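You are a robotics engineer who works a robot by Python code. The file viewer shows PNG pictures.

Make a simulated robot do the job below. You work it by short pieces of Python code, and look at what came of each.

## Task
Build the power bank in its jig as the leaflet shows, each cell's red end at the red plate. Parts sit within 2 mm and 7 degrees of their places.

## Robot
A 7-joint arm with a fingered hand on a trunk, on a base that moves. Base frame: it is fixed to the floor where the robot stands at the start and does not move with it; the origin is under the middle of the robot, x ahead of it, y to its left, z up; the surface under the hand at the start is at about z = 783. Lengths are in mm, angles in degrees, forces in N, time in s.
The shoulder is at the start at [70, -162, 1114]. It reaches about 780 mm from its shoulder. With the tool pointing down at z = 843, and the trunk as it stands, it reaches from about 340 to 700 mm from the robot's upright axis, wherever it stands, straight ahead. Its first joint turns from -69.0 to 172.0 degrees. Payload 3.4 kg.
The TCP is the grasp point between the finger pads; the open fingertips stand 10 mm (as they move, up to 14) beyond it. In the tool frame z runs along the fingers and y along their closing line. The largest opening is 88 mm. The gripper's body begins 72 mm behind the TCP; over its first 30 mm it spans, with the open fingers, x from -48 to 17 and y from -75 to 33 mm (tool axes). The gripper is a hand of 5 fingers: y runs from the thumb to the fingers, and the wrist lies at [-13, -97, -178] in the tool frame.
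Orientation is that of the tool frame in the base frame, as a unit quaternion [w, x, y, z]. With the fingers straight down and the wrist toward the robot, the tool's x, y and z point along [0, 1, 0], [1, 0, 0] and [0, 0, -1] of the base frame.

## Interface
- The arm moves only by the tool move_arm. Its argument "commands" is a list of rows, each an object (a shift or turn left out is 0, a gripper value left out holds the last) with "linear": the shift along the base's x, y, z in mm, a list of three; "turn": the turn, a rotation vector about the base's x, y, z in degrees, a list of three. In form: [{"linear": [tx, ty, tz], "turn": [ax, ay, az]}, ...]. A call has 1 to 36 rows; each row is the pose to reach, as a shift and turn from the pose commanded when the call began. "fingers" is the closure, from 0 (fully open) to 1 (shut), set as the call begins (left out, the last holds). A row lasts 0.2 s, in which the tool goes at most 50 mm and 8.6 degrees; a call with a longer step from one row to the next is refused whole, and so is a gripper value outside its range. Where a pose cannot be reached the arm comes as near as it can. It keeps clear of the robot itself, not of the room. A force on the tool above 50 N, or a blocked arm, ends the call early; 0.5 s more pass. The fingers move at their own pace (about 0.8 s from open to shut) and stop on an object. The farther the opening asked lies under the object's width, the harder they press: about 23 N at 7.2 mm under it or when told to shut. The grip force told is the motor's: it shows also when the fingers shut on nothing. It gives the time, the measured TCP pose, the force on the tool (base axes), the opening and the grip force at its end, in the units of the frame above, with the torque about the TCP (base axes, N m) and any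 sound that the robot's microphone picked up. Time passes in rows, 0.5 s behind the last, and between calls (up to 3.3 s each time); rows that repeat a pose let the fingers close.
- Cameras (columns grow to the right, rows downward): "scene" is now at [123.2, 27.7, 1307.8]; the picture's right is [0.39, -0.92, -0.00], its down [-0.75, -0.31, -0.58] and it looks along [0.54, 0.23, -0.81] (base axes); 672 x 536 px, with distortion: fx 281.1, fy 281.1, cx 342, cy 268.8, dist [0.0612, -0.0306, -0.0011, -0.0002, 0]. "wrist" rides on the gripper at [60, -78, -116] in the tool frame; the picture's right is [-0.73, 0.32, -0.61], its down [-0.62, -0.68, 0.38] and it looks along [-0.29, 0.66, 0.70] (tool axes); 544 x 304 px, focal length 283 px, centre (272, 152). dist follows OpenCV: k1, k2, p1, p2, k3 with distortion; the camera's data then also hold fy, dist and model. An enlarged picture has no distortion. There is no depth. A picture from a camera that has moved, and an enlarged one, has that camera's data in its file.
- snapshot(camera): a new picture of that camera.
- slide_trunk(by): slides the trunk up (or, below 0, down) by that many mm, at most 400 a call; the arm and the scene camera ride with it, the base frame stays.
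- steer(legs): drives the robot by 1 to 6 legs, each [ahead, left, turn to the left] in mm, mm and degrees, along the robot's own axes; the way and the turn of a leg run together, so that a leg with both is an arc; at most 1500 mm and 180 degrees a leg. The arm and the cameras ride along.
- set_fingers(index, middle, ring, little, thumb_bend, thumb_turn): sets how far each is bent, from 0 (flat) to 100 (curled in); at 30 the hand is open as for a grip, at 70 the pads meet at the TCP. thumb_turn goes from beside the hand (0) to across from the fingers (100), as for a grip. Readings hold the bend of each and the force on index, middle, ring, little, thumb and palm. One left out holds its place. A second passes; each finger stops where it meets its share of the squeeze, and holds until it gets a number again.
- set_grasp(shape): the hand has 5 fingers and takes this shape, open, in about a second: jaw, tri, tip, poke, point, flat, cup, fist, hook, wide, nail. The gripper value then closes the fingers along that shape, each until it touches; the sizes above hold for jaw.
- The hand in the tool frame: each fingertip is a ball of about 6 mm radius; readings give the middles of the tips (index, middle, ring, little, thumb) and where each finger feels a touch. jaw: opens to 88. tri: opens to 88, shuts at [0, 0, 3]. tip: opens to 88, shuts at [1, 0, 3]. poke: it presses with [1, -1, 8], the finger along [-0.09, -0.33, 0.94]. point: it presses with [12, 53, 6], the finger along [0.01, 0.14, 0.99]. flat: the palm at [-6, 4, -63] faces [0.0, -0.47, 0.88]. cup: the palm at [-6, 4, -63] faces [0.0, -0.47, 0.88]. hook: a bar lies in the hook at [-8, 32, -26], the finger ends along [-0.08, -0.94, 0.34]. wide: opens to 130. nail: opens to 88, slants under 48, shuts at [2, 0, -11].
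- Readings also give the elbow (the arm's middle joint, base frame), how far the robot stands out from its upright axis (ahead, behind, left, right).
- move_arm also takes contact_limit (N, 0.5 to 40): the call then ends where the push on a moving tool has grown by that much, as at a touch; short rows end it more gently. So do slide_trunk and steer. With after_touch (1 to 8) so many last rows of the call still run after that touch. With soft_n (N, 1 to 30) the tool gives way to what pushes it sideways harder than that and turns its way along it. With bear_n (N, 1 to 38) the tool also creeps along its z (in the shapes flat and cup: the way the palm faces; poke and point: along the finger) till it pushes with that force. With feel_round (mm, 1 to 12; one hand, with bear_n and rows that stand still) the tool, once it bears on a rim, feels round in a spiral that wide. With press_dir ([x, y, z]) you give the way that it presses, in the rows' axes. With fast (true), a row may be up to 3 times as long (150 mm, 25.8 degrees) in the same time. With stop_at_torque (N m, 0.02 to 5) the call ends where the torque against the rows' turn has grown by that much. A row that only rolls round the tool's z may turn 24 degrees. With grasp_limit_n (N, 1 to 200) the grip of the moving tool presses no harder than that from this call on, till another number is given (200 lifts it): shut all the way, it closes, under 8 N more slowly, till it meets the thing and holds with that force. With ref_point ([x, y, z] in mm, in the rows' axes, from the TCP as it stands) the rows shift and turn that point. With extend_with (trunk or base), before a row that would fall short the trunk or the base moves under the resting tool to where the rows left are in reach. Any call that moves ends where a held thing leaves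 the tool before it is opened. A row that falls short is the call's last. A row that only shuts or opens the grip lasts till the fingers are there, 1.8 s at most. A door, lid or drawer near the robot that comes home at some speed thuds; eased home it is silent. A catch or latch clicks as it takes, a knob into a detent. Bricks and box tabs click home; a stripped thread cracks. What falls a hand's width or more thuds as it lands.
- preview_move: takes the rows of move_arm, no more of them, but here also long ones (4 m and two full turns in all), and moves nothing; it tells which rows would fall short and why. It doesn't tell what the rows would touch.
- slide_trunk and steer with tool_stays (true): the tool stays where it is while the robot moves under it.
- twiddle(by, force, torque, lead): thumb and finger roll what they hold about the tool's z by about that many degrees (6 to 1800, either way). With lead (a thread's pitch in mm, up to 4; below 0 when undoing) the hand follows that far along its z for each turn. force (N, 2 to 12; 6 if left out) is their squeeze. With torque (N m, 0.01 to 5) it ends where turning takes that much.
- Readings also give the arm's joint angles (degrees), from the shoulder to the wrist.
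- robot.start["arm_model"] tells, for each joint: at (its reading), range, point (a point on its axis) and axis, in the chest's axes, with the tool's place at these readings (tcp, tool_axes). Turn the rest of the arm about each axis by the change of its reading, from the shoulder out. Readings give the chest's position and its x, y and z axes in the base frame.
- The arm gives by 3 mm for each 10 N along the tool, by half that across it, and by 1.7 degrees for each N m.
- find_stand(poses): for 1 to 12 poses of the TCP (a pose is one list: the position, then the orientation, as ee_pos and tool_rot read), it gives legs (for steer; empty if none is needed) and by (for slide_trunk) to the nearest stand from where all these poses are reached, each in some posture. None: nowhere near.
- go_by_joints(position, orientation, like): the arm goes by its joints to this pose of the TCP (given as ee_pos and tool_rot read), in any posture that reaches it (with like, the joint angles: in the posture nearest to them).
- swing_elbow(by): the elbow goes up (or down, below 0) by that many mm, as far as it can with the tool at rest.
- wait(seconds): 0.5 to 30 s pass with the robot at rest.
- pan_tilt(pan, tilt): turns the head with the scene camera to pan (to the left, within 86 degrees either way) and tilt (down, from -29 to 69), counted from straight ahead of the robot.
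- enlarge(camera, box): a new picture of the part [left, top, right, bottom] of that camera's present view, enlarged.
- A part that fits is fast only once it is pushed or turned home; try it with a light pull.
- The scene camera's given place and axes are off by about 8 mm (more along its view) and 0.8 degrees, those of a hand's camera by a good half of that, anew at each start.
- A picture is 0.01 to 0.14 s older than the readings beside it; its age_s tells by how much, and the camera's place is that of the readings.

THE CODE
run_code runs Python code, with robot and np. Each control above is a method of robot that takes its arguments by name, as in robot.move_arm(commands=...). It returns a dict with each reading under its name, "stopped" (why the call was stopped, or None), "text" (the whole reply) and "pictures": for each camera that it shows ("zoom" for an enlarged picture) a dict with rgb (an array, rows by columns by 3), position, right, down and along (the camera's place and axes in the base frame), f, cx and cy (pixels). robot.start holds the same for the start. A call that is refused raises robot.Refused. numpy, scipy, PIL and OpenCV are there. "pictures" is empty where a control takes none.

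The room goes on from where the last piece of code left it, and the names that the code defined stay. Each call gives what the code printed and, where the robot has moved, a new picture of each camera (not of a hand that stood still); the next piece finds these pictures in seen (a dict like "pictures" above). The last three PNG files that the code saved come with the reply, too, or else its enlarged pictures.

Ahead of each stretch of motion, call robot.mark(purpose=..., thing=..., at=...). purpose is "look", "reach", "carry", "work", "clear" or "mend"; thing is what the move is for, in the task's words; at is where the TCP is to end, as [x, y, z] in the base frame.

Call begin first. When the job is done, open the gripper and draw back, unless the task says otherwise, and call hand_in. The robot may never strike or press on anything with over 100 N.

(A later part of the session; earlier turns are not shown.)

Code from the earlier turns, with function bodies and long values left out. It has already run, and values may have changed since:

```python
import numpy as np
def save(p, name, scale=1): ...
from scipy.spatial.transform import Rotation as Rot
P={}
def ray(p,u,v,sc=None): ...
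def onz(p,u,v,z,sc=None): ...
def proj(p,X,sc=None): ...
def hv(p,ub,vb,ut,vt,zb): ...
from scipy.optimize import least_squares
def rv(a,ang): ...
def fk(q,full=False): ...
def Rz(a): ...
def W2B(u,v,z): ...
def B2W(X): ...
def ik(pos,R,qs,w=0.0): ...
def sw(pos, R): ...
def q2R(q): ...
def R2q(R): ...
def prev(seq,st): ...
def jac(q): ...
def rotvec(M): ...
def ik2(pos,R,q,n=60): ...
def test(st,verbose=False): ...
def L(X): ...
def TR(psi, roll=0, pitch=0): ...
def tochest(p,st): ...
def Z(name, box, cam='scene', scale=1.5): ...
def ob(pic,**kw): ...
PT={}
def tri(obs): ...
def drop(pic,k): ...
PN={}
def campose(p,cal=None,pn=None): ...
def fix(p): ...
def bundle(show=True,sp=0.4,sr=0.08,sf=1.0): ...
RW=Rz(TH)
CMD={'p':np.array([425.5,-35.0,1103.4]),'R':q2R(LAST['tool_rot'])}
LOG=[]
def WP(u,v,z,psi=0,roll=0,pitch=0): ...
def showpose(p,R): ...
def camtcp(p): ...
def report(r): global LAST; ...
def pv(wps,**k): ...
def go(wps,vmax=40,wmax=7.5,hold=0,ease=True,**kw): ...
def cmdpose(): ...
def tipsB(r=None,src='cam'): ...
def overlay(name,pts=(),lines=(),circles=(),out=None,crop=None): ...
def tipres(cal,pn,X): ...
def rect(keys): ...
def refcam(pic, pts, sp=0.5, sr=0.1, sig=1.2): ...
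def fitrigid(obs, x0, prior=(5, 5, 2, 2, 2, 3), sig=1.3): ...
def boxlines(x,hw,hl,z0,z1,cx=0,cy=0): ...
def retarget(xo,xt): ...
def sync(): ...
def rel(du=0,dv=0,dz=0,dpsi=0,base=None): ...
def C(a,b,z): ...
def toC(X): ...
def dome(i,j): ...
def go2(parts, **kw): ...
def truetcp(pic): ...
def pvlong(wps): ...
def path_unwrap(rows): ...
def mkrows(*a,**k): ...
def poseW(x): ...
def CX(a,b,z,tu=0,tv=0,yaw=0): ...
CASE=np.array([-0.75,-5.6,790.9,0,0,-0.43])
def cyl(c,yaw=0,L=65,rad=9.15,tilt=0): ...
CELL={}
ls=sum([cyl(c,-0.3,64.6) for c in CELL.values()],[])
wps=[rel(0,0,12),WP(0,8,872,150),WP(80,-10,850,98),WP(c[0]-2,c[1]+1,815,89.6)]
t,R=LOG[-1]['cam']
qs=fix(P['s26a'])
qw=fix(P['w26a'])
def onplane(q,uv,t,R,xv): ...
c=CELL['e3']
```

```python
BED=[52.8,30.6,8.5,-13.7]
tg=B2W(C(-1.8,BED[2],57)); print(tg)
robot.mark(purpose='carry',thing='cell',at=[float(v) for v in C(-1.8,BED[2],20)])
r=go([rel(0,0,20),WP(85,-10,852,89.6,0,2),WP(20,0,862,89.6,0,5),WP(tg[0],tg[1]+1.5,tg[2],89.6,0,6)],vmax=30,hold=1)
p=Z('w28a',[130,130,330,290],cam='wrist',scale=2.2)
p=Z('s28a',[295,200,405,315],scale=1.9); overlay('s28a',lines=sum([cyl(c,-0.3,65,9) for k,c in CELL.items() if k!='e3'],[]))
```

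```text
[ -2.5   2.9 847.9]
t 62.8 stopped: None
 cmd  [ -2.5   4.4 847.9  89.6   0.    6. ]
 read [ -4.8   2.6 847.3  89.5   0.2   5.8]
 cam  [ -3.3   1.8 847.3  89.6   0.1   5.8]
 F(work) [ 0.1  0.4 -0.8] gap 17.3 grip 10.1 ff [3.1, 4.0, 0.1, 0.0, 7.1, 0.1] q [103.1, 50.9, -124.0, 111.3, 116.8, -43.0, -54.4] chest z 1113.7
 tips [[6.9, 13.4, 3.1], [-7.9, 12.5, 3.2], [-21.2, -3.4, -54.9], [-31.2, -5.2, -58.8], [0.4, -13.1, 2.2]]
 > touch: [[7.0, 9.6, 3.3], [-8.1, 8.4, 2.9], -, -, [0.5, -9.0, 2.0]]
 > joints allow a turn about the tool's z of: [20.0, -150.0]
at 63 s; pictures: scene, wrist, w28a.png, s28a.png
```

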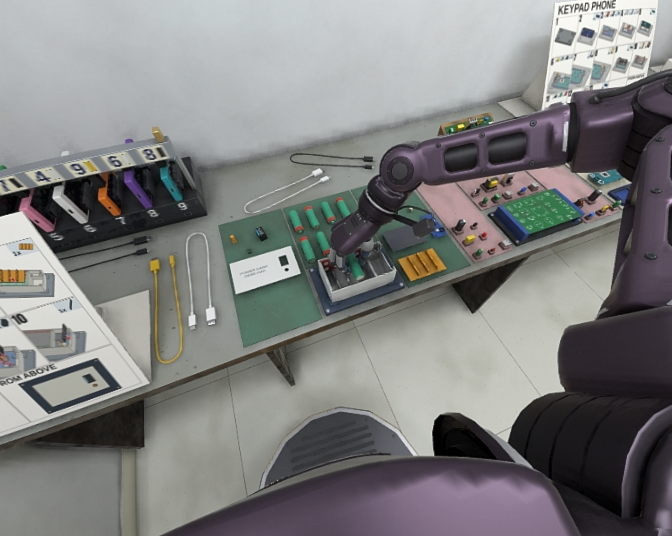

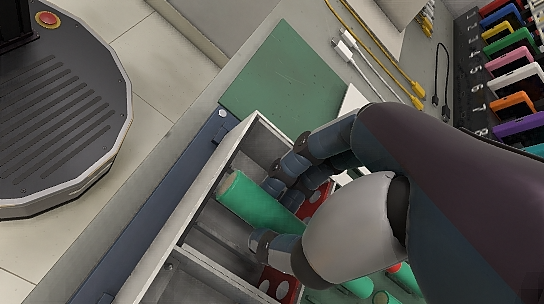

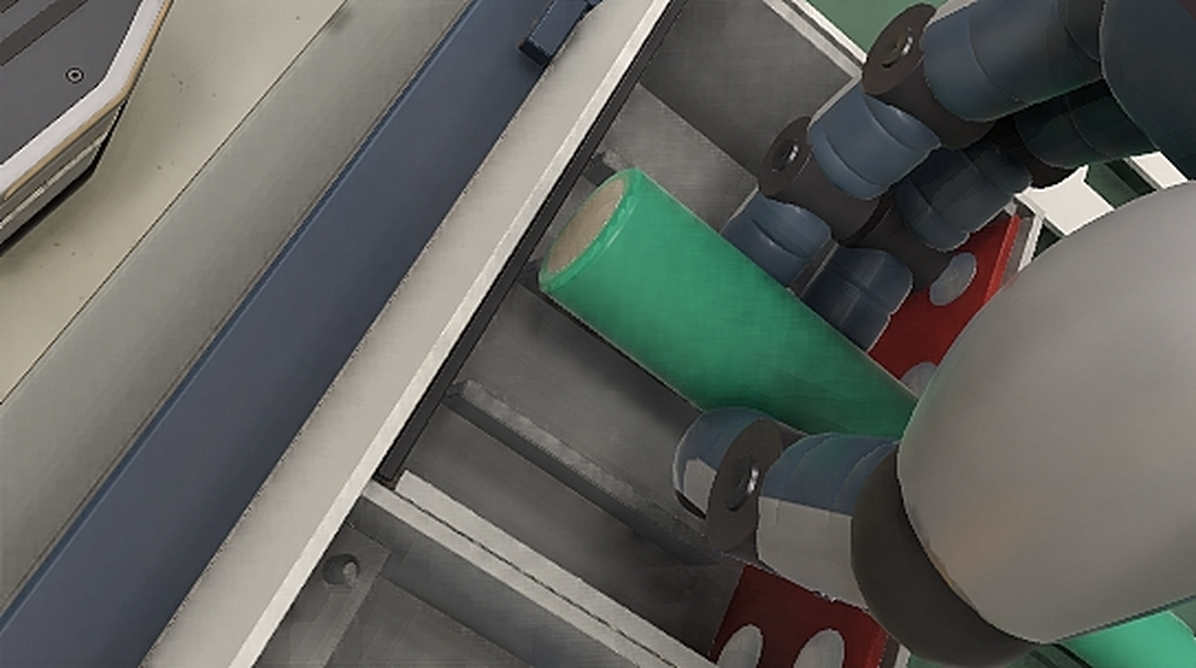

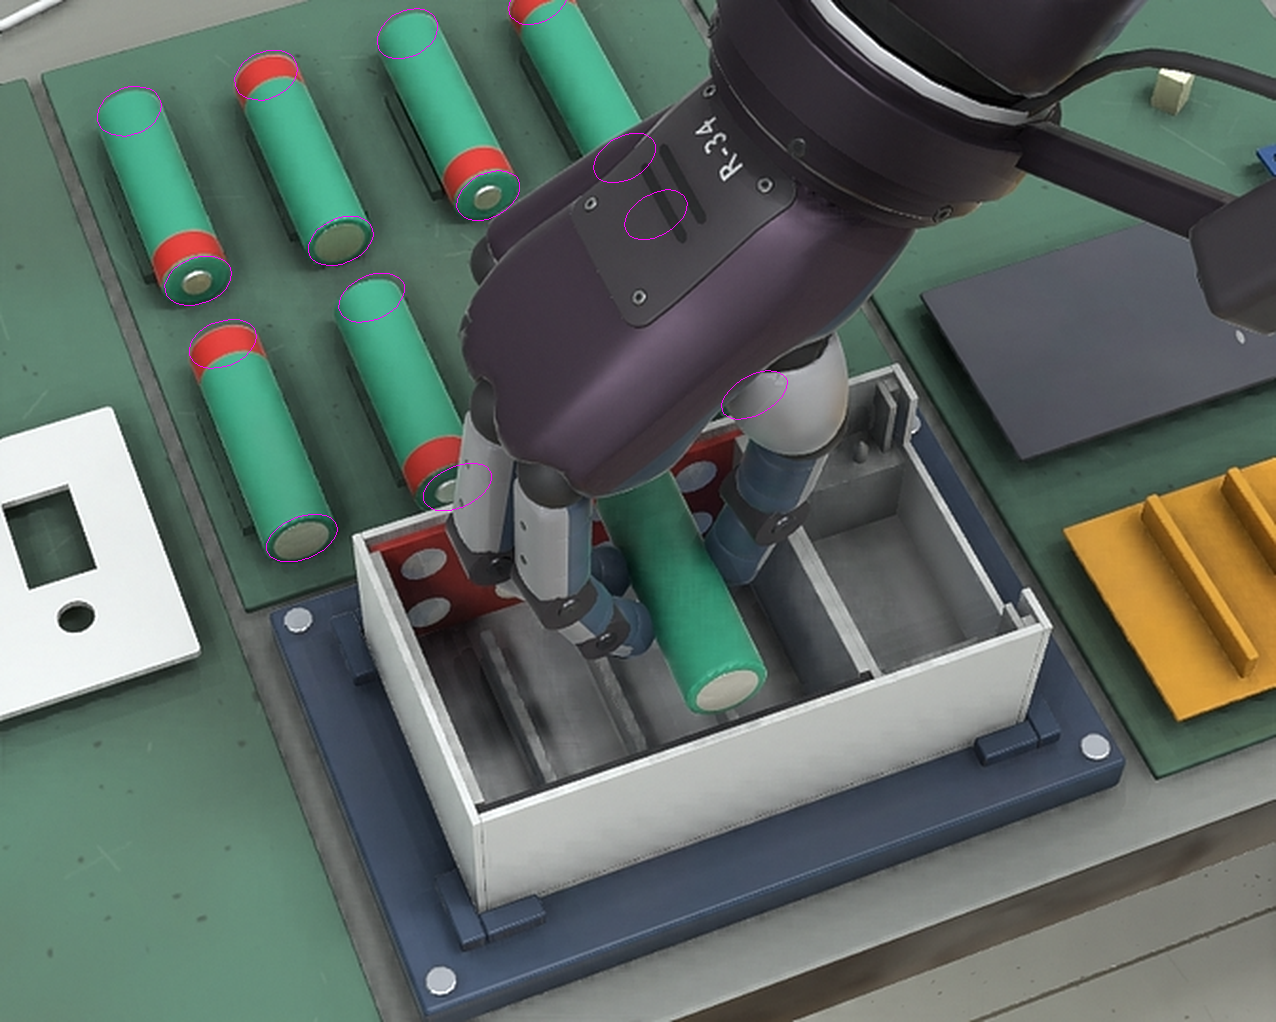

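```python
def fitcell(end,sil,x0,endoff=-32.5,rad=9.0):
    # x: a,b,z (case frame, centre), yaw, tilt(far end up); end: [(pic,uv)] of near end centre; sil: [(pic,uv)] silhouette points
    x0=np.array(x0,float); Q={a:fix(P[a]) for a,_ in end+sil}; Rc=poseW(CASE)[1]
    def geo(x):
        y,t=np.radians(x[3:5]); return C(*x[:3]),Rc@np.array([np.cos(y)*np.cos(t),np.sin(y)*np.cos(t),np.sin(t)])
    def f(x):
        c,ax=geo(x); r=[]
        for a,uv in end:
            o,d=ray(Q[a],*uv); e=c+ax*endoff-o; r+=list((e-d*(e@d))/(0.3 if P[a]['cam']=='scene' else 0.2))
        for a,uv in sil:
            o,d=ray(Q[a],*uv); n=np.cross(d,ax); n/=np.linalg.norm(n); r.append((abs((c-o)@n)-rad)/(0.3 if P[a]['cam']=='scene' else 0.2))
        return np.r_[r,(x-x0)/[4,4,4,4,4]]
    s=least_squares(f,x0)
    with np.printoptions(precision=2): print('cell',s.x,'res',s.fun[:-5].round(1))
    return s.x
def cellpose(x): return CX(x[0],x[1],x[2],0,-x[4],x[3])
refcam('s28a',dict(sFL=(298,620),sNL=(441,980),sNR=(1095,746),CFL=(353,537),CFR=(897,364),CNR=(1052,624),e1=(301,540),n5=(197,283),n7=(487,197)))
refcam('w28a',dict(iwRn=(406,470),CFL=(1023,188)),sp=0.6)
print(showpose(*truetcp('w28a')))
xc=fitcell([('s28a',(726,691)),('w28a',(585,228))],[('s28a',(599,508)),('s28a',(683,693)),('s28a',(668,476)),('s28a',(760,661)),('w28a',(645,173)),('w28a',(915,397)),('w28a',(547,294)),('w28a',(698,408))],[0,8.5,54,0,0])
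```

```text
refcam ('scene', 37) [ 0.02 -0.11  0.12 -0.01 -0.04 -0.05] before [ 1.1 -2.5  1.2 -2.7  1.5 -2.6  0.8 -4.2  1.6 -2.5  0.9  0.   0.7 -2.1  1.1 -2.7  1.2 -1.8] after [ 0.1 -0.   0.5 -0.3  0.5 -0.7 -0.3 -1.7  0.3 -0.4 -0.3  2.  -0.4  0.4 -0.2 -0.  -0.1  0.6]
refcam ('wrist', 37) [-1.37 -0.6   1.8   0.13 -0.13 -1.12] before [-8.1 -0.7 19.6 25. ] after [-5.2 -7.7  8.  11.6]
[ -3.    0.1 849.4  88.5   0.1   5.6]
cell [ 0.23  7.16 53.09 -1.52 -1.5 ] res [ 3.1 -1.2  1.9 -1.8  1.6 -0.1 -1.9 -1.4 -2.1 -0.4  2.8  0.4  0.4  1.1]
at 63 s; pictures: none, as the robot has not moved
```

```python
PN.pop(('wrist',37))
p=Z('w28b',[140,95,340,270],cam='wrist',scale=2.2); overlay('w28b',pts=[PT[k] for k in ['sNL','CNL','iwLn','iwRn','CFL']])
xc=fitcell([('s28a',(726,691)),('w28a',(585,228))],[('s28a',(599,508)),('s28a',(683,693)),('s28a',(668,476)),('s28a',(760,661)),('w28a',(645,173)),('w28a',(915,397)),('w28a',(547,294)),('w28a',(698,408))],[0,8.5,54,0,0])
```

```text
cell [-0.5   7.46 54.06 -1.22 -0.51] res [ 1.8 -1.   1.2 -0.9  1.5  0.2 -2.1 -1.5 -2.1 -0.4  1.5 -0.1 -0.2 -0.1]
at 63 s; pictures: w28b.png
```

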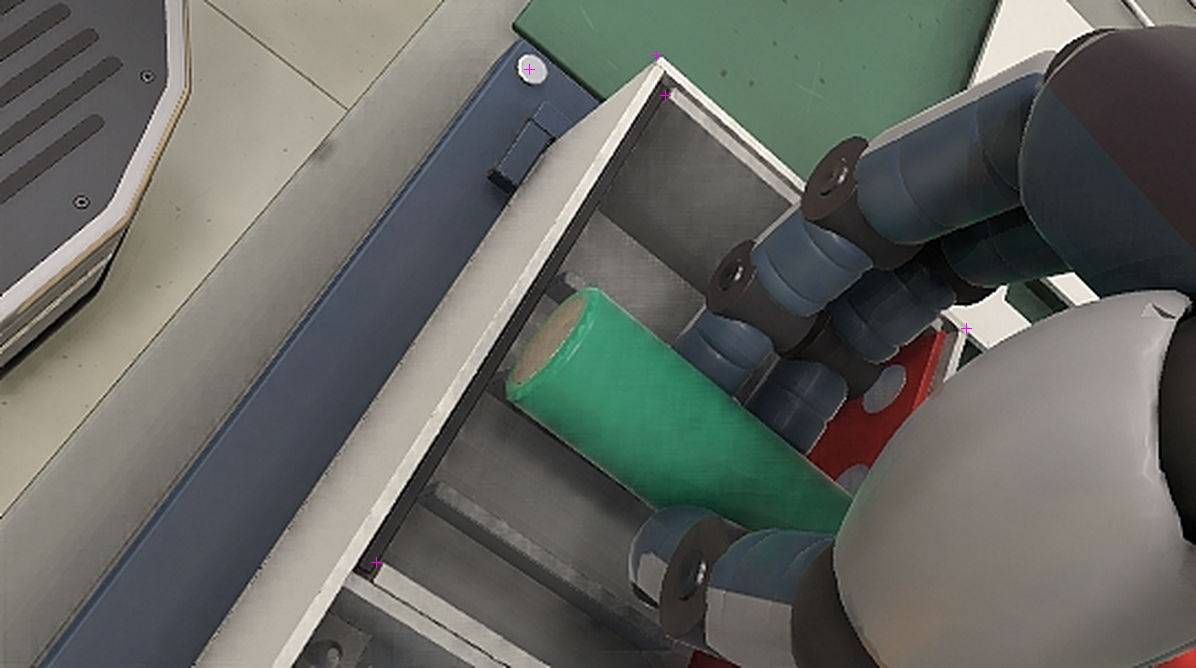

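```python
xo=cellpose(xc)
w1=retarget(xo,cellpose([0,8.9,48,0,0])); w2=retarget(xo,cellpose([0,8.9,18,0,0]))
r=go2([([w1],dict(vmax=3.5,ease=False)),([w2],dict(vmax=5,ease=False))],contact_limit=3)
p=Z('w29a',[140,95,340,290],cam='wrist',scale=2.2)
```

```text
t 64.8 stopped: None
 cmd  [ -2.1   5.8 811.8  90.8  -0.5   6. ]
 read [ -1.8   4.8 813.1  90.7  -0.5   5.9]
 cam  [ -1.4   4.5 811.7  90.7  -0.6   5.9]
 F(work) [-0.1  0.6  0.8] gap 17.3 grip 10.0 ff [3.1, 6.7, 0.1, 0.0, 7.7, 0.1] q [97.6, 49.1, -124.1, 108.8, 114.2, -39.7, -56.7] chest z 1113.7
 tips [[7.6, 12.7, 3.2], [-7.9, 12.2, 2.9], [-21.2, -3.4, -54.9], [-31.2, -5.2, -58.8], [0.4, -13.1, 2.2]]
 > touch: [[6.4, 9.4, 3.7], [-8.4, 8.8, 4.5], -, -, [0.1, -8.5, 1.7]]
 > joints allow a turn about the tool's z of: [20.0, -150.0]
at 65 s; pictures: scene, wrist, w29a.png
```

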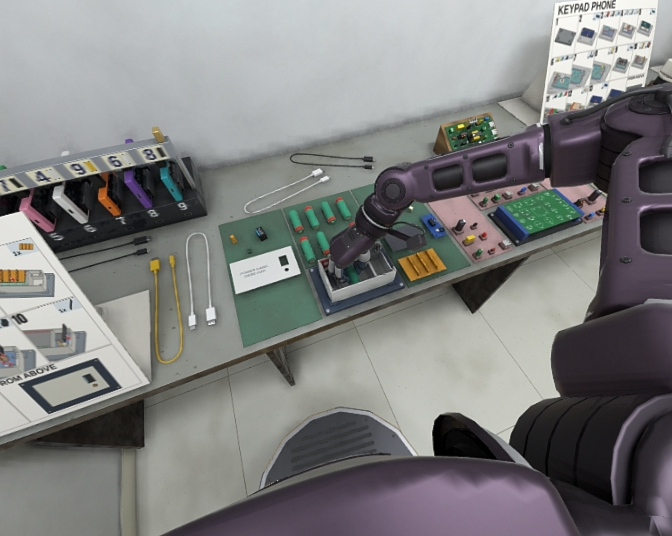

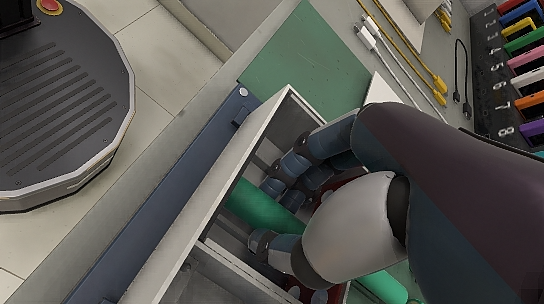

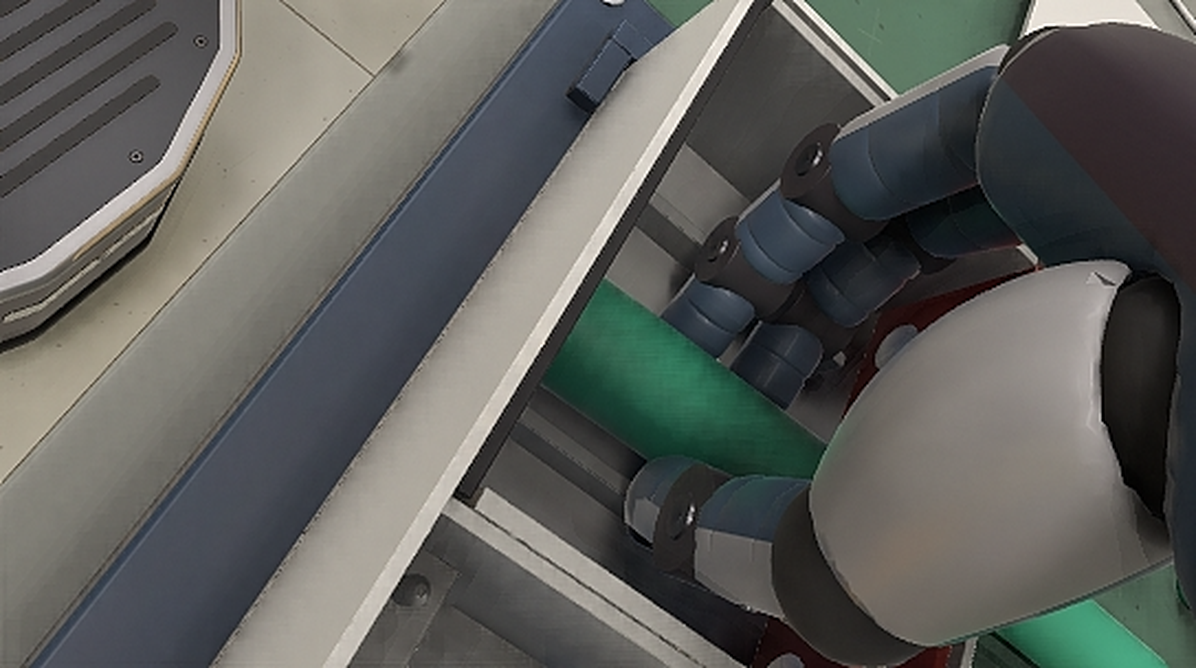

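```python
robot.mark(purpose='clear',thing='cell',at=[float(v) for v in CMD['p']])
r=go2([([rel(0,0,0.7)],dict(ease=False))],fingers=0.73)
p=Z('w30a',[140,95,340,290],cam='wrist',scale=2.2)
p=Z('s30a',[305,225,405,310],scale=1.7)
```

```text
t 65.9 stopped: None
 cmd  [ -2.1   5.8 812.5  90.8  -0.5   6. ]
 read [ -1.9   5.1 812.6  90.7  -0.5   5.9]
 cam  [ -1.5   4.8 811.1  90.7  -0.5   5.9]
 F(work) [ 0.4  0.6 -0.1] gap 22.6 grip 0.0 ff [0.1, 0.0, 0.0, 0.0, 0.1, 0.0] q [97.5, 49.0, -124.1, 108.8, 114.1, -39.6, -56.5] chest z 1113.7
 tips [[6.6, 16.4, 3.1], [-7.2, 17.1, 2.5], [-21.0, -6.4, -52.2], [-30.8, -5.6, -57.1], [-1.1, -16.5, 2.2]]
 > joints allow a turn about the tool's z of: [20.0, -150.0]
at 66 s; pictures: scene, wrist, w30a.png, s30a.png
```

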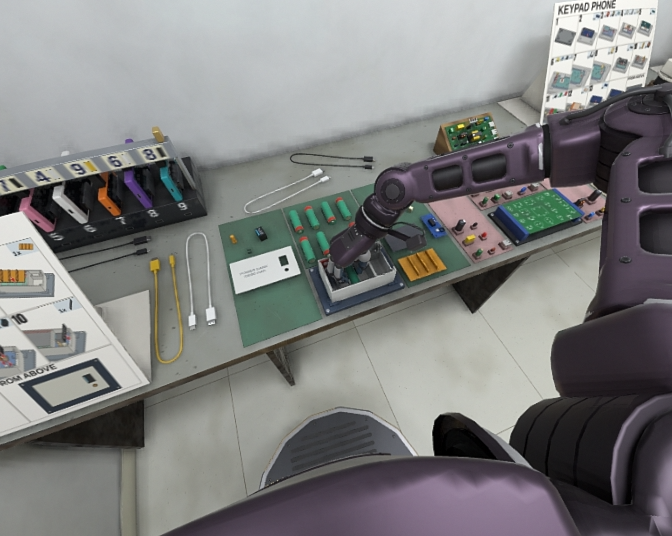

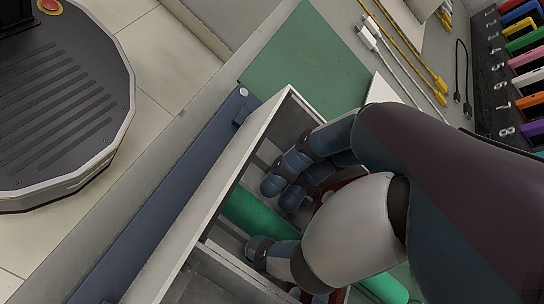

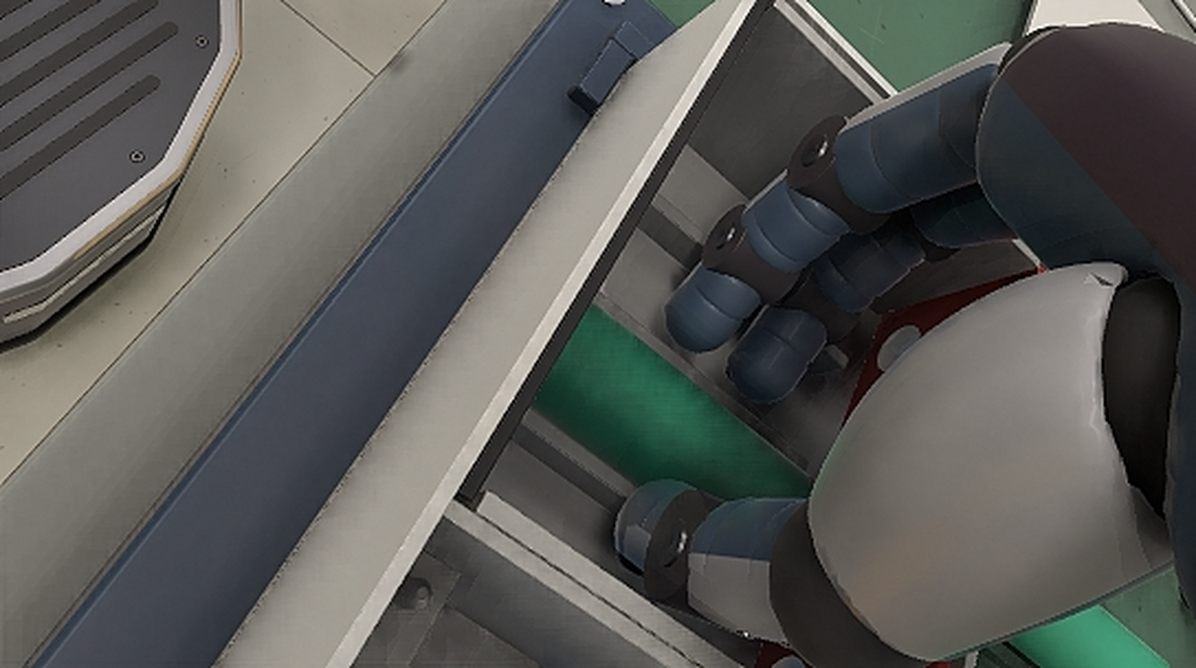

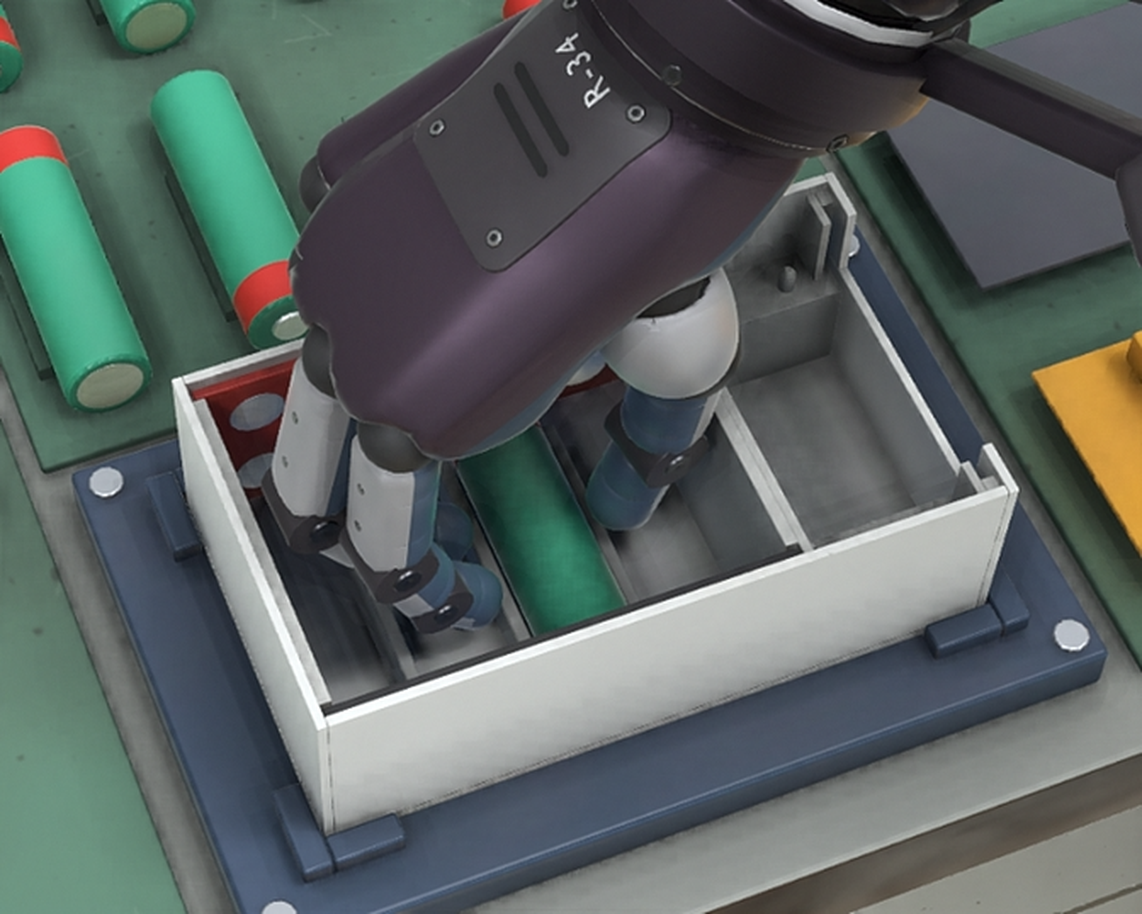

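```python
robot.mark(purpose='work',thing='cell',at=[float(v) for v in C(-1.5,9,26)])
r=go2([([rel(0,-0.8,12)],dict(vmax=8,ease=False))])
r=go2([([rel(0,0,0)],dict(ease=False,hold=2)),([rel(0,0,-12)],dict(vmax=2.5,ease=False))],fingers=0.97,contact_limit=9)
```

```text
t 66.8 stopped: None
 cmd  [ -2.1   5.  824.5  90.8  -0.5   6. ]
 read [ -2.8   5.3 825.3  90.7  -0.5   5.9]
 cam  [ -2.7   3.6 824.4  90.7  -0.6   5.9]
 F(work) [0.8 0.2 0.6] gap 23.7 grip 0.0 ff [0.0, 0.0, 0.0, 0.0, 0.0, 0.0] q [99.1, 50.0, -123.4, 109.9, 114.5, -41.3, -55.8] chest z 1113.7
 tips [[7.2, 16.8, 4.5], [-7.2, 17.1, 2.5], [-21.8, -6.7, -46.4], [-30.8, -6.8, -52.0], [-0.2, -18.9, 2.3]]
 > joints allow a turn about the tool's z of: [20.0, -150.0]
t 70.4 stopped: stopped in row 8: the force on the tool changed by as much as was asked; the commanded pose now lies on the row's line, as far along as the tool got
 cmd  [ -2.1   5.  812.5  90.8  -0.5   6. ]
 read [ -2.    5.  818.1  90.7  -0.5   5.9]
 cam  [ -2.6   3.8 816.7  90.8  -0.7   5.9]
 F(work) [0.5 2.3 3. ] gap 2.6 grip 0.0 ff [0.5, 2.1, 0.0, 0.1, 1.3, 0.0] q [97.7, 49.6, -123.1, 109.2, 113.9, -40.6, -56.1] chest z 1113.1
 tips [[7.4, 8.3, 3.8], [-7.3, 7.4, 4.2], [-21.6, -6.1, -46.3], [-30.8, -6.8, -52.0], [0.1, -7.3, 1.7]]
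 > touch: [[6.7, 3.5, 7.7], [-4.7, 6.2, 10.5], -, -, [0.3, -6.4, 7.3]]
 > joints allow a turn about the tool's z of: [20.0, -150.0]
 > stopped in row 8: the force on the tool changed by as much as was asked; the commanded pose now lies on the row's line, as far along as the tool got
sync [ -2.1   5.  812.5] -> [ -2.    4.4 815.5]
at 70 s; pictures: scene, wrist
```

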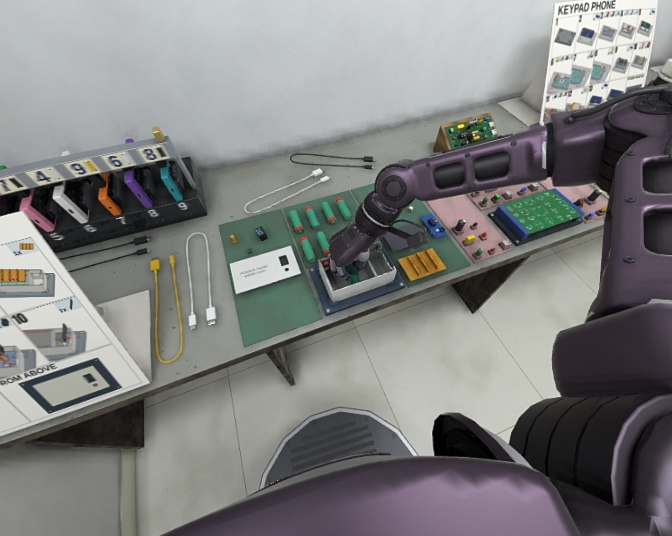

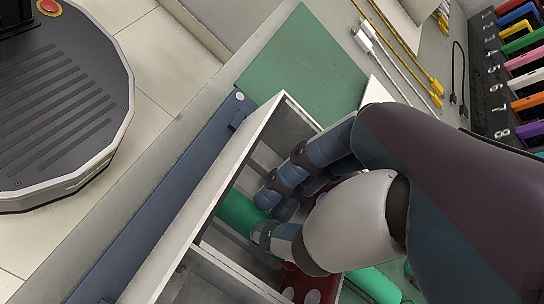

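```python
OFF=np.array([0.6,1.6,0.0])  # commanded minus reached, work frame
def WPo(u,v,z,*a): return WP(u+OFF[0],v+OFF[1],z+OFF[2],*a)
c=CELL['e4']
robot.mark(purpose='clear',thing='cell',at=[float(v) for v in W2B(-2,4,850)])
r=go2([([rel(0,0.5,36)],dict(vmax=18))])
robot.mark(purpose='reach',thing='cell',at=[float(v) for v in W2B(c[0]-2,c[1],794.5)])
r=go2([([WPo(40,-22,858,90,0,3),WPo(96,-52,840,89.6),WPo(c[0]-2,c[1],812,89.6)],dict(vmax=30)),([WPo(c[0]-2,c[1],794.5,89.6)],dict(vmax=10))],fingers=0.68)
p=Z('w32a',[140,130,340,290],cam='wrist',scale=2); overlay('w32a',lines=cyl(c,-0.3,65,9))
r=go([rel()],fingers=0.95,grasp_limit_n=10)
```

```text
t 71.7 stopped: None
 cmd  [ -2.    4.9 851.5  90.8  -0.5   6. ]
 read [ -2.1   5.2 851.7  90.7  -0.5   6.1]
 cam  [ -2.1   3.8 852.7  90.7  -0.6   5.8]
 F(work) [ 0.1  0.8 -0.3] gap 1.7 grip 0.0 ff [0.1, 0.0, 0.1, 0.0, 0.0, 0.0] q [101.7, 51.2, -121.0, 111.4, 115.3, -44.9, -53.9] chest z 1113.4
 tips [[8.2, 6.7, 4.4], [-8.6, 6.9, 2.8], [-21.6, -6.1, -46.3], [-30.8, -6.8, -52.0], [-0.6, -7.9, 3.2]]
 > joints allow a turn about the tool's z of: [20.0, -150.0]
t 74.2 stopped: None
 cmd  [102.  -52.3 794.5  89.6   0.    0. ]
 read [102.3 -51.8 794.1  89.5   0.2   0.1]
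 cam  [101.2 -52.9 794.3  89.5   0.1  -0. ]
 F(work) [ 0.2 -0.3  0. ] gap 26.8 grip 0.1 ff [0.0, 0.0, 0.0, 0.1, 0.0, 0.1] q [83.5, 41.4, -109.5, 68.5, 135.3, -58.5, -88.4] chest z 1115.2
 tips [[7.6, 20.5, 4.0], [-7.8, 19.5, 2.2], [-21.6, -6.1, -46.3], [-30.8, -6.8, -52.0], [0.4, -21.2, 1.9]]
 > joints allow a turn about the tool's z of: [40.0, -30.0]
t 75.3 stopped: None
 cmd  [102.  -52.3 794.5  89.6   0.    0. ]
 read [102.3 -51.6 794.5  89.5   0.2   0. ]
 cam  [101.2 -52.7 794.7  89.5   0.1  -0. ]
 F(work) [ 1.5 -0.3  1. ] gap 13.8 grip 9.6 ff [4.2, 3.0, 0.0, 0.0, 7.0, 0.0] q [83.5, 41.4, -109.5, 68.6, 135.3, -58.5, -88.3] chest z 1115.2
 tips [[7.7, 12.3, 4.3], [-6.7, 11.8, 3.1], [-21.0, -6.4, -50.3], [-29.6, -7.1, -55.4], [-0.1, -15.0, 1.3]]
 > mean force: [-0.17, -0.14, 0.12]
 > touch: [[7.7, 8.2, 4.2], [-7.6, 8.1, 4.4], -, -, [-0.9, -9.8, 2.3]]
 > joints allow a turn about the tool's z of: [40.0, -30.0]
at 75 s; pictures: scene, wrist, w32a.png
```

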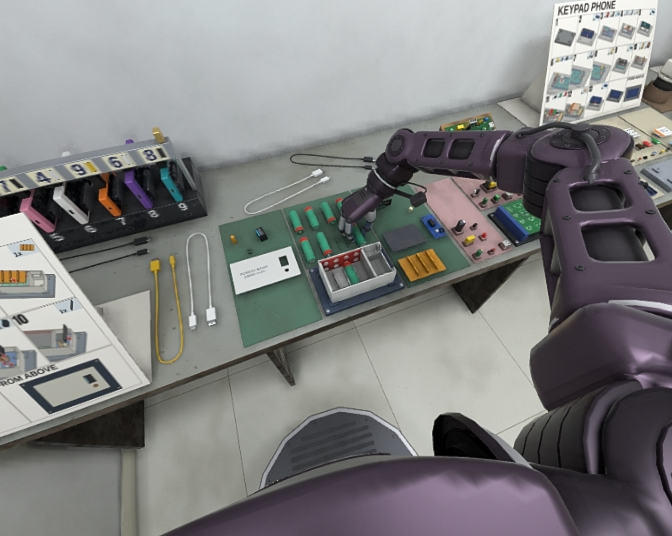

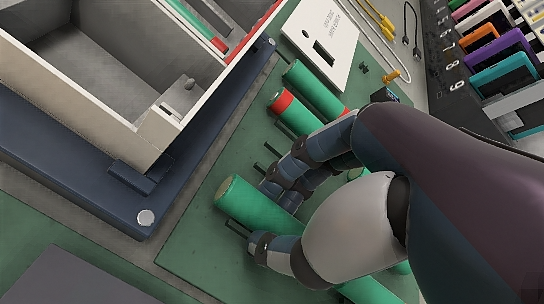

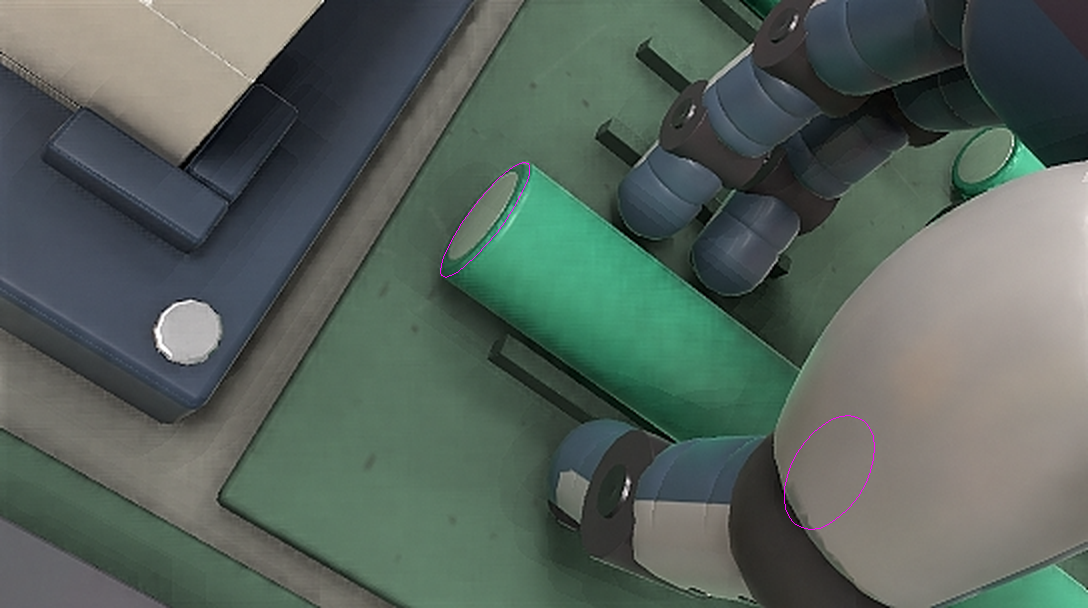

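```python
def handfor(a,b,z,off,psi=89.6,roll=0,pitch=0):
    R=RW@TR(psi,roll,pitch); return (C(a,b,z)-R@np.array(off)+RW@OFF,R)
off=[-2.2,-0.6,3]
w=handfor(0,BED[1],54,off,pitch=-15)
robot.mark(purpose='carry',thing='cell',at=[float(v) for v in C(-2,BED[1],33)])
wps=[rel(0,0,20),WPo(85,-40,853,89.6,0,-4),WPo(20,12,862,89.6,0,-13),w]
pv(wps,vmax=30)
r=go(wps,vmax=30,hold=1)
p=Z('w33a',[140,95,340,270],cam='wrist',scale=2.2); overlay('w33a',pts=[PT[k] for k in ['sNL','CNL','iwLn','iwRn','CFL']])
p=Z('s33a',[300,225,405,315],scale=1.9)
```

```text
8 rows: every row is in reach
t 77.6 stopped: None
 cmd  [ -2.1  26.4 848.   89.6   0.  -15. ]
 read [ -2.3  27.1 848.5  89.5   0.3 -14.8]
 cam  [ -2.6  27.5 848.1  89.5   0.3 -15. ]
 F(work) [ 0.6 -0.3 -0.2] gap 13.2 grip 9.1 ff [5.8, 4.1, 0.1, 0.1, 10.0, 0.1] q [85.1, 57.4, -107.5, 105.8, 136.1, -43.3, -78.1] chest z 1115.4
 tips [[6.4, 11.2, 3.9], [-8.0, 11.8, 3.0], [-21.5, -4.9, -54.7], [-31.5, -3.9, -59.2], [-0.4, -14.1, 1.6]]
 > touch: [[6.4, 8.3, 2.6], [-8.2, 7.8, 3.2], -, -, [-0.9, -10.4, 2.1]]
 > joints allow a turn about the tool's z of: [30.0, -130.0]
at 78 s; pictures: scene, wrist, w33a.png, s33a.png
```

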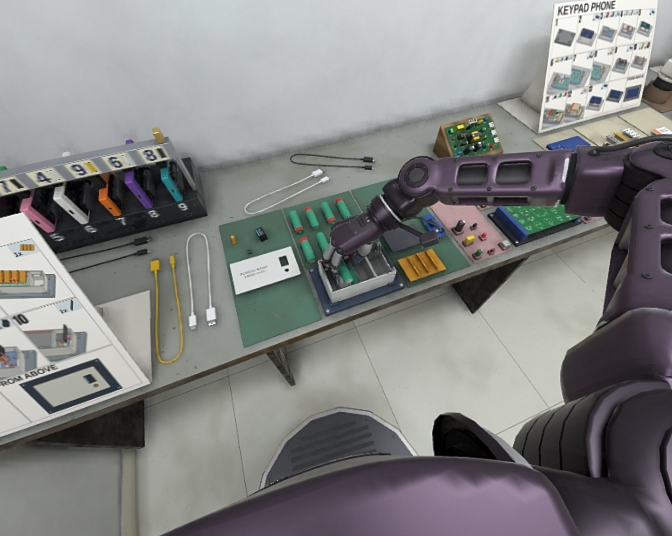

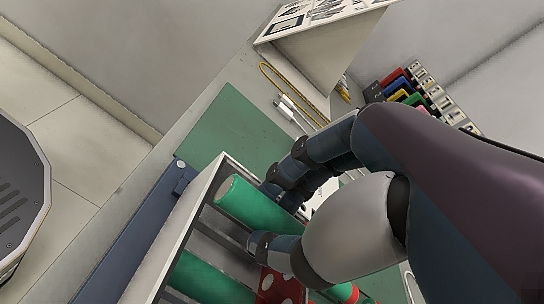

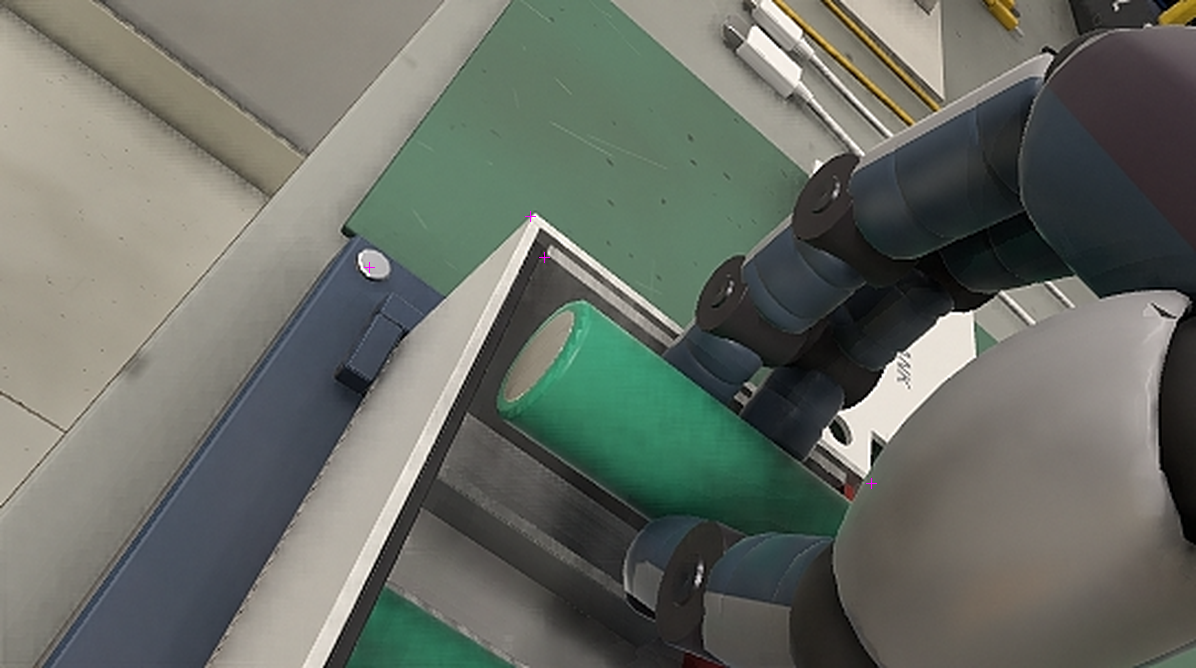

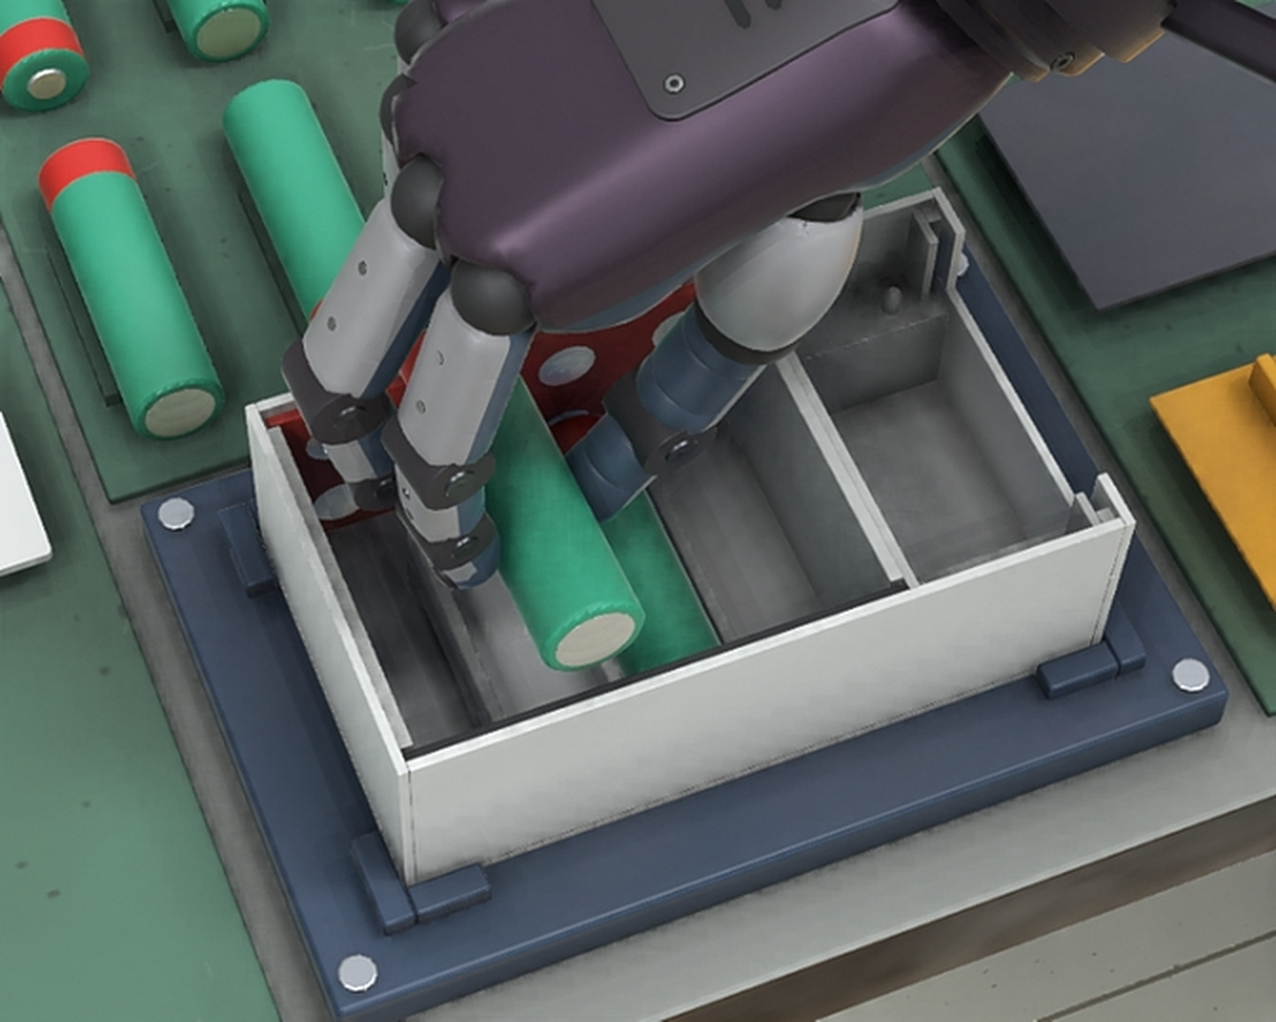

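```python
refcam('s33a',dict(sFL=(175.5,514),sNL=(358,972),sNR=(1190,675),CFL=(246,406),CFR=(936,186),CNR=(1136,521),e1=(180,411)))
refcam('w33a',dict(sNL=(373,265),CNL=(533,212),iwLn=(547,254)),sp=0.6)
xc=fitcell([('s33a',(595,640)),('w33a',(538,357))],[('s33a',(499,572)),('s33a',(540,650)),('s33a',(521,378)),('s33a',(638,603)),('w33a',(595,307)),('w33a',(847,500)),('w33a',(508,420)),('w33a',(648,519))],[0,30.6,54,0,0])
xo=cellpose(xc)
w1=retarget(xo,cellpose([0,30.3,48,0,0])); w2=retarget(xo,cellpose([0,30.2,30,0,0]))
r=go2([([w1],dict(vmax=3.5,ease=False)),([w2],dict(vmax=5,ease=False))],contact_limit=3)
```

```text
refcam ('scene', 45) [ 0.03 -0.01  0.1  -0.02 -0.03 -0.03] before [ 0.9 -3.2  0.5 -2.9  1.4 -3.8 -0.1 -2.7  3.4 -1.1 -0.4 -1.5 -0.4 -1.6] after [ 0.2 -0.7 -0.  -0.3  0.6 -1.8 -0.8 -0.1  2.4  1.2 -1.2  0.7 -1.1  0.9]
refcam ('wrist', 45) [-0.06 -0.4  -0.39 -0.04  0.03 -0.  ] before [-3.2  3.  -2.3  4.7 -2.9  3.1] after [-0.6 -0.2  0.4  1.1 -0.1 -0.6]
cell [-0.45 31.22 55.02  1.55 -1.08] res [ 0.8 -0.2  0.4 -0.2  1.2  0.9  0.3 -0.8  0.1 -0.2  0.4 -0.2 -1.2 -0.2]
t 79.5 stopped: None
 cmd  [ -1.7  25.4 822.9  88.3  -1.1 -15. ]
 read [ -1.2  25.8 822.9  88.2  -1.1 -14.9]
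 cam  [ -0.8  25.2 823.4  88.4  -1.2 -15.1]
 F(work) [0.4 0.5 0.1] gap 13.3 grip 10.3 ff [5.8, 4.2, 0.0, 0.0, 10.0, 0.0] q [82.1, 57.0, -108.7, 104.8, 136.1, -39.3, -81.6] chest z 1114.1
 tips [[6.4, 11.2, 3.9], [-8.0, 11.8, 3.0], [-21.5, -4.9, -54.7], [-31.5, -3.9, -59.2], [-0.4, -14.1, 1.6]]
 > touch: [[6.6, 8.6, 2.7], [-7.8, 7.9, 3.4], -, -, [-0.5, -10.0, 1.8]]
 > joints allow a turn about the tool's z of: [30.0, -140.0]
at 79 s; pictures: scene, wrist
```

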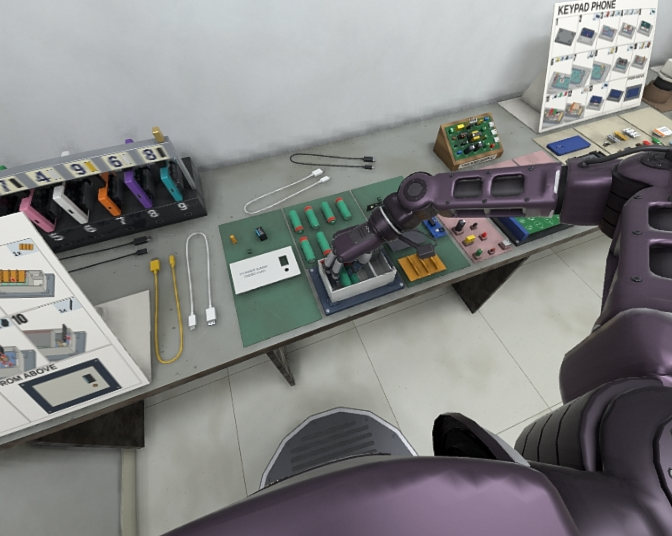

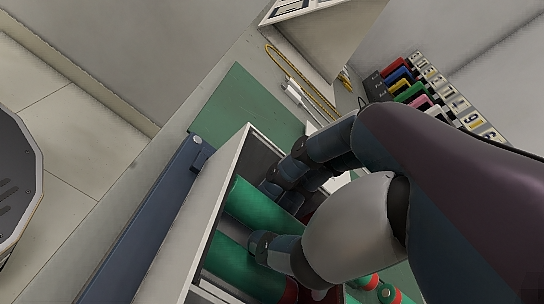

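```python
robot.mark(purpose='clear',thing='cell',at=[float(v) for v in C(-2,28,62)])
r=go2([([rel(0,0.4,0)],dict(ease=False))],fingers=0.74)
p=Z('w34a',[140,110,360,304],cam='wrist',scale=2.2)
```

```text
t 80.8 stopped: None
 cmd  [ -1.7  25.8 822.9  88.3  -1.1 -15. ]
 read [ -2.4  25.5 822.9  88.2  -1.1 -14.9]
 cam  [ -2.1  24.3 823.4  88.3  -1.1 -15. ]
 F(work) [-0.8  0.1  1.9] gap 24.0 grip 0.1 ff [0.0, 1.1, 0.0, 0.0, 2.4, 0.1] q [82.2, 57.1, -108.7, 104.9, 136.0, -39.3, -81.4] chest z 1114.1
 tips [[7.9, 15.6, 3.2], [-7.3, 15.0, 1.8], [-21.0, -5.4, -55.2], [-31.0, -5.3, -58.9], [-0.4, -16.7, 1.3]]
 > touch: [-, [-7.4, 34.2, -2.2], -, -, [3.2, -21.3, 7.0]]
 > joints allow a turn about the tool's z of: [30.0, -140.0]
at 81 s; pictures: scene, wrist, w34a.png
```

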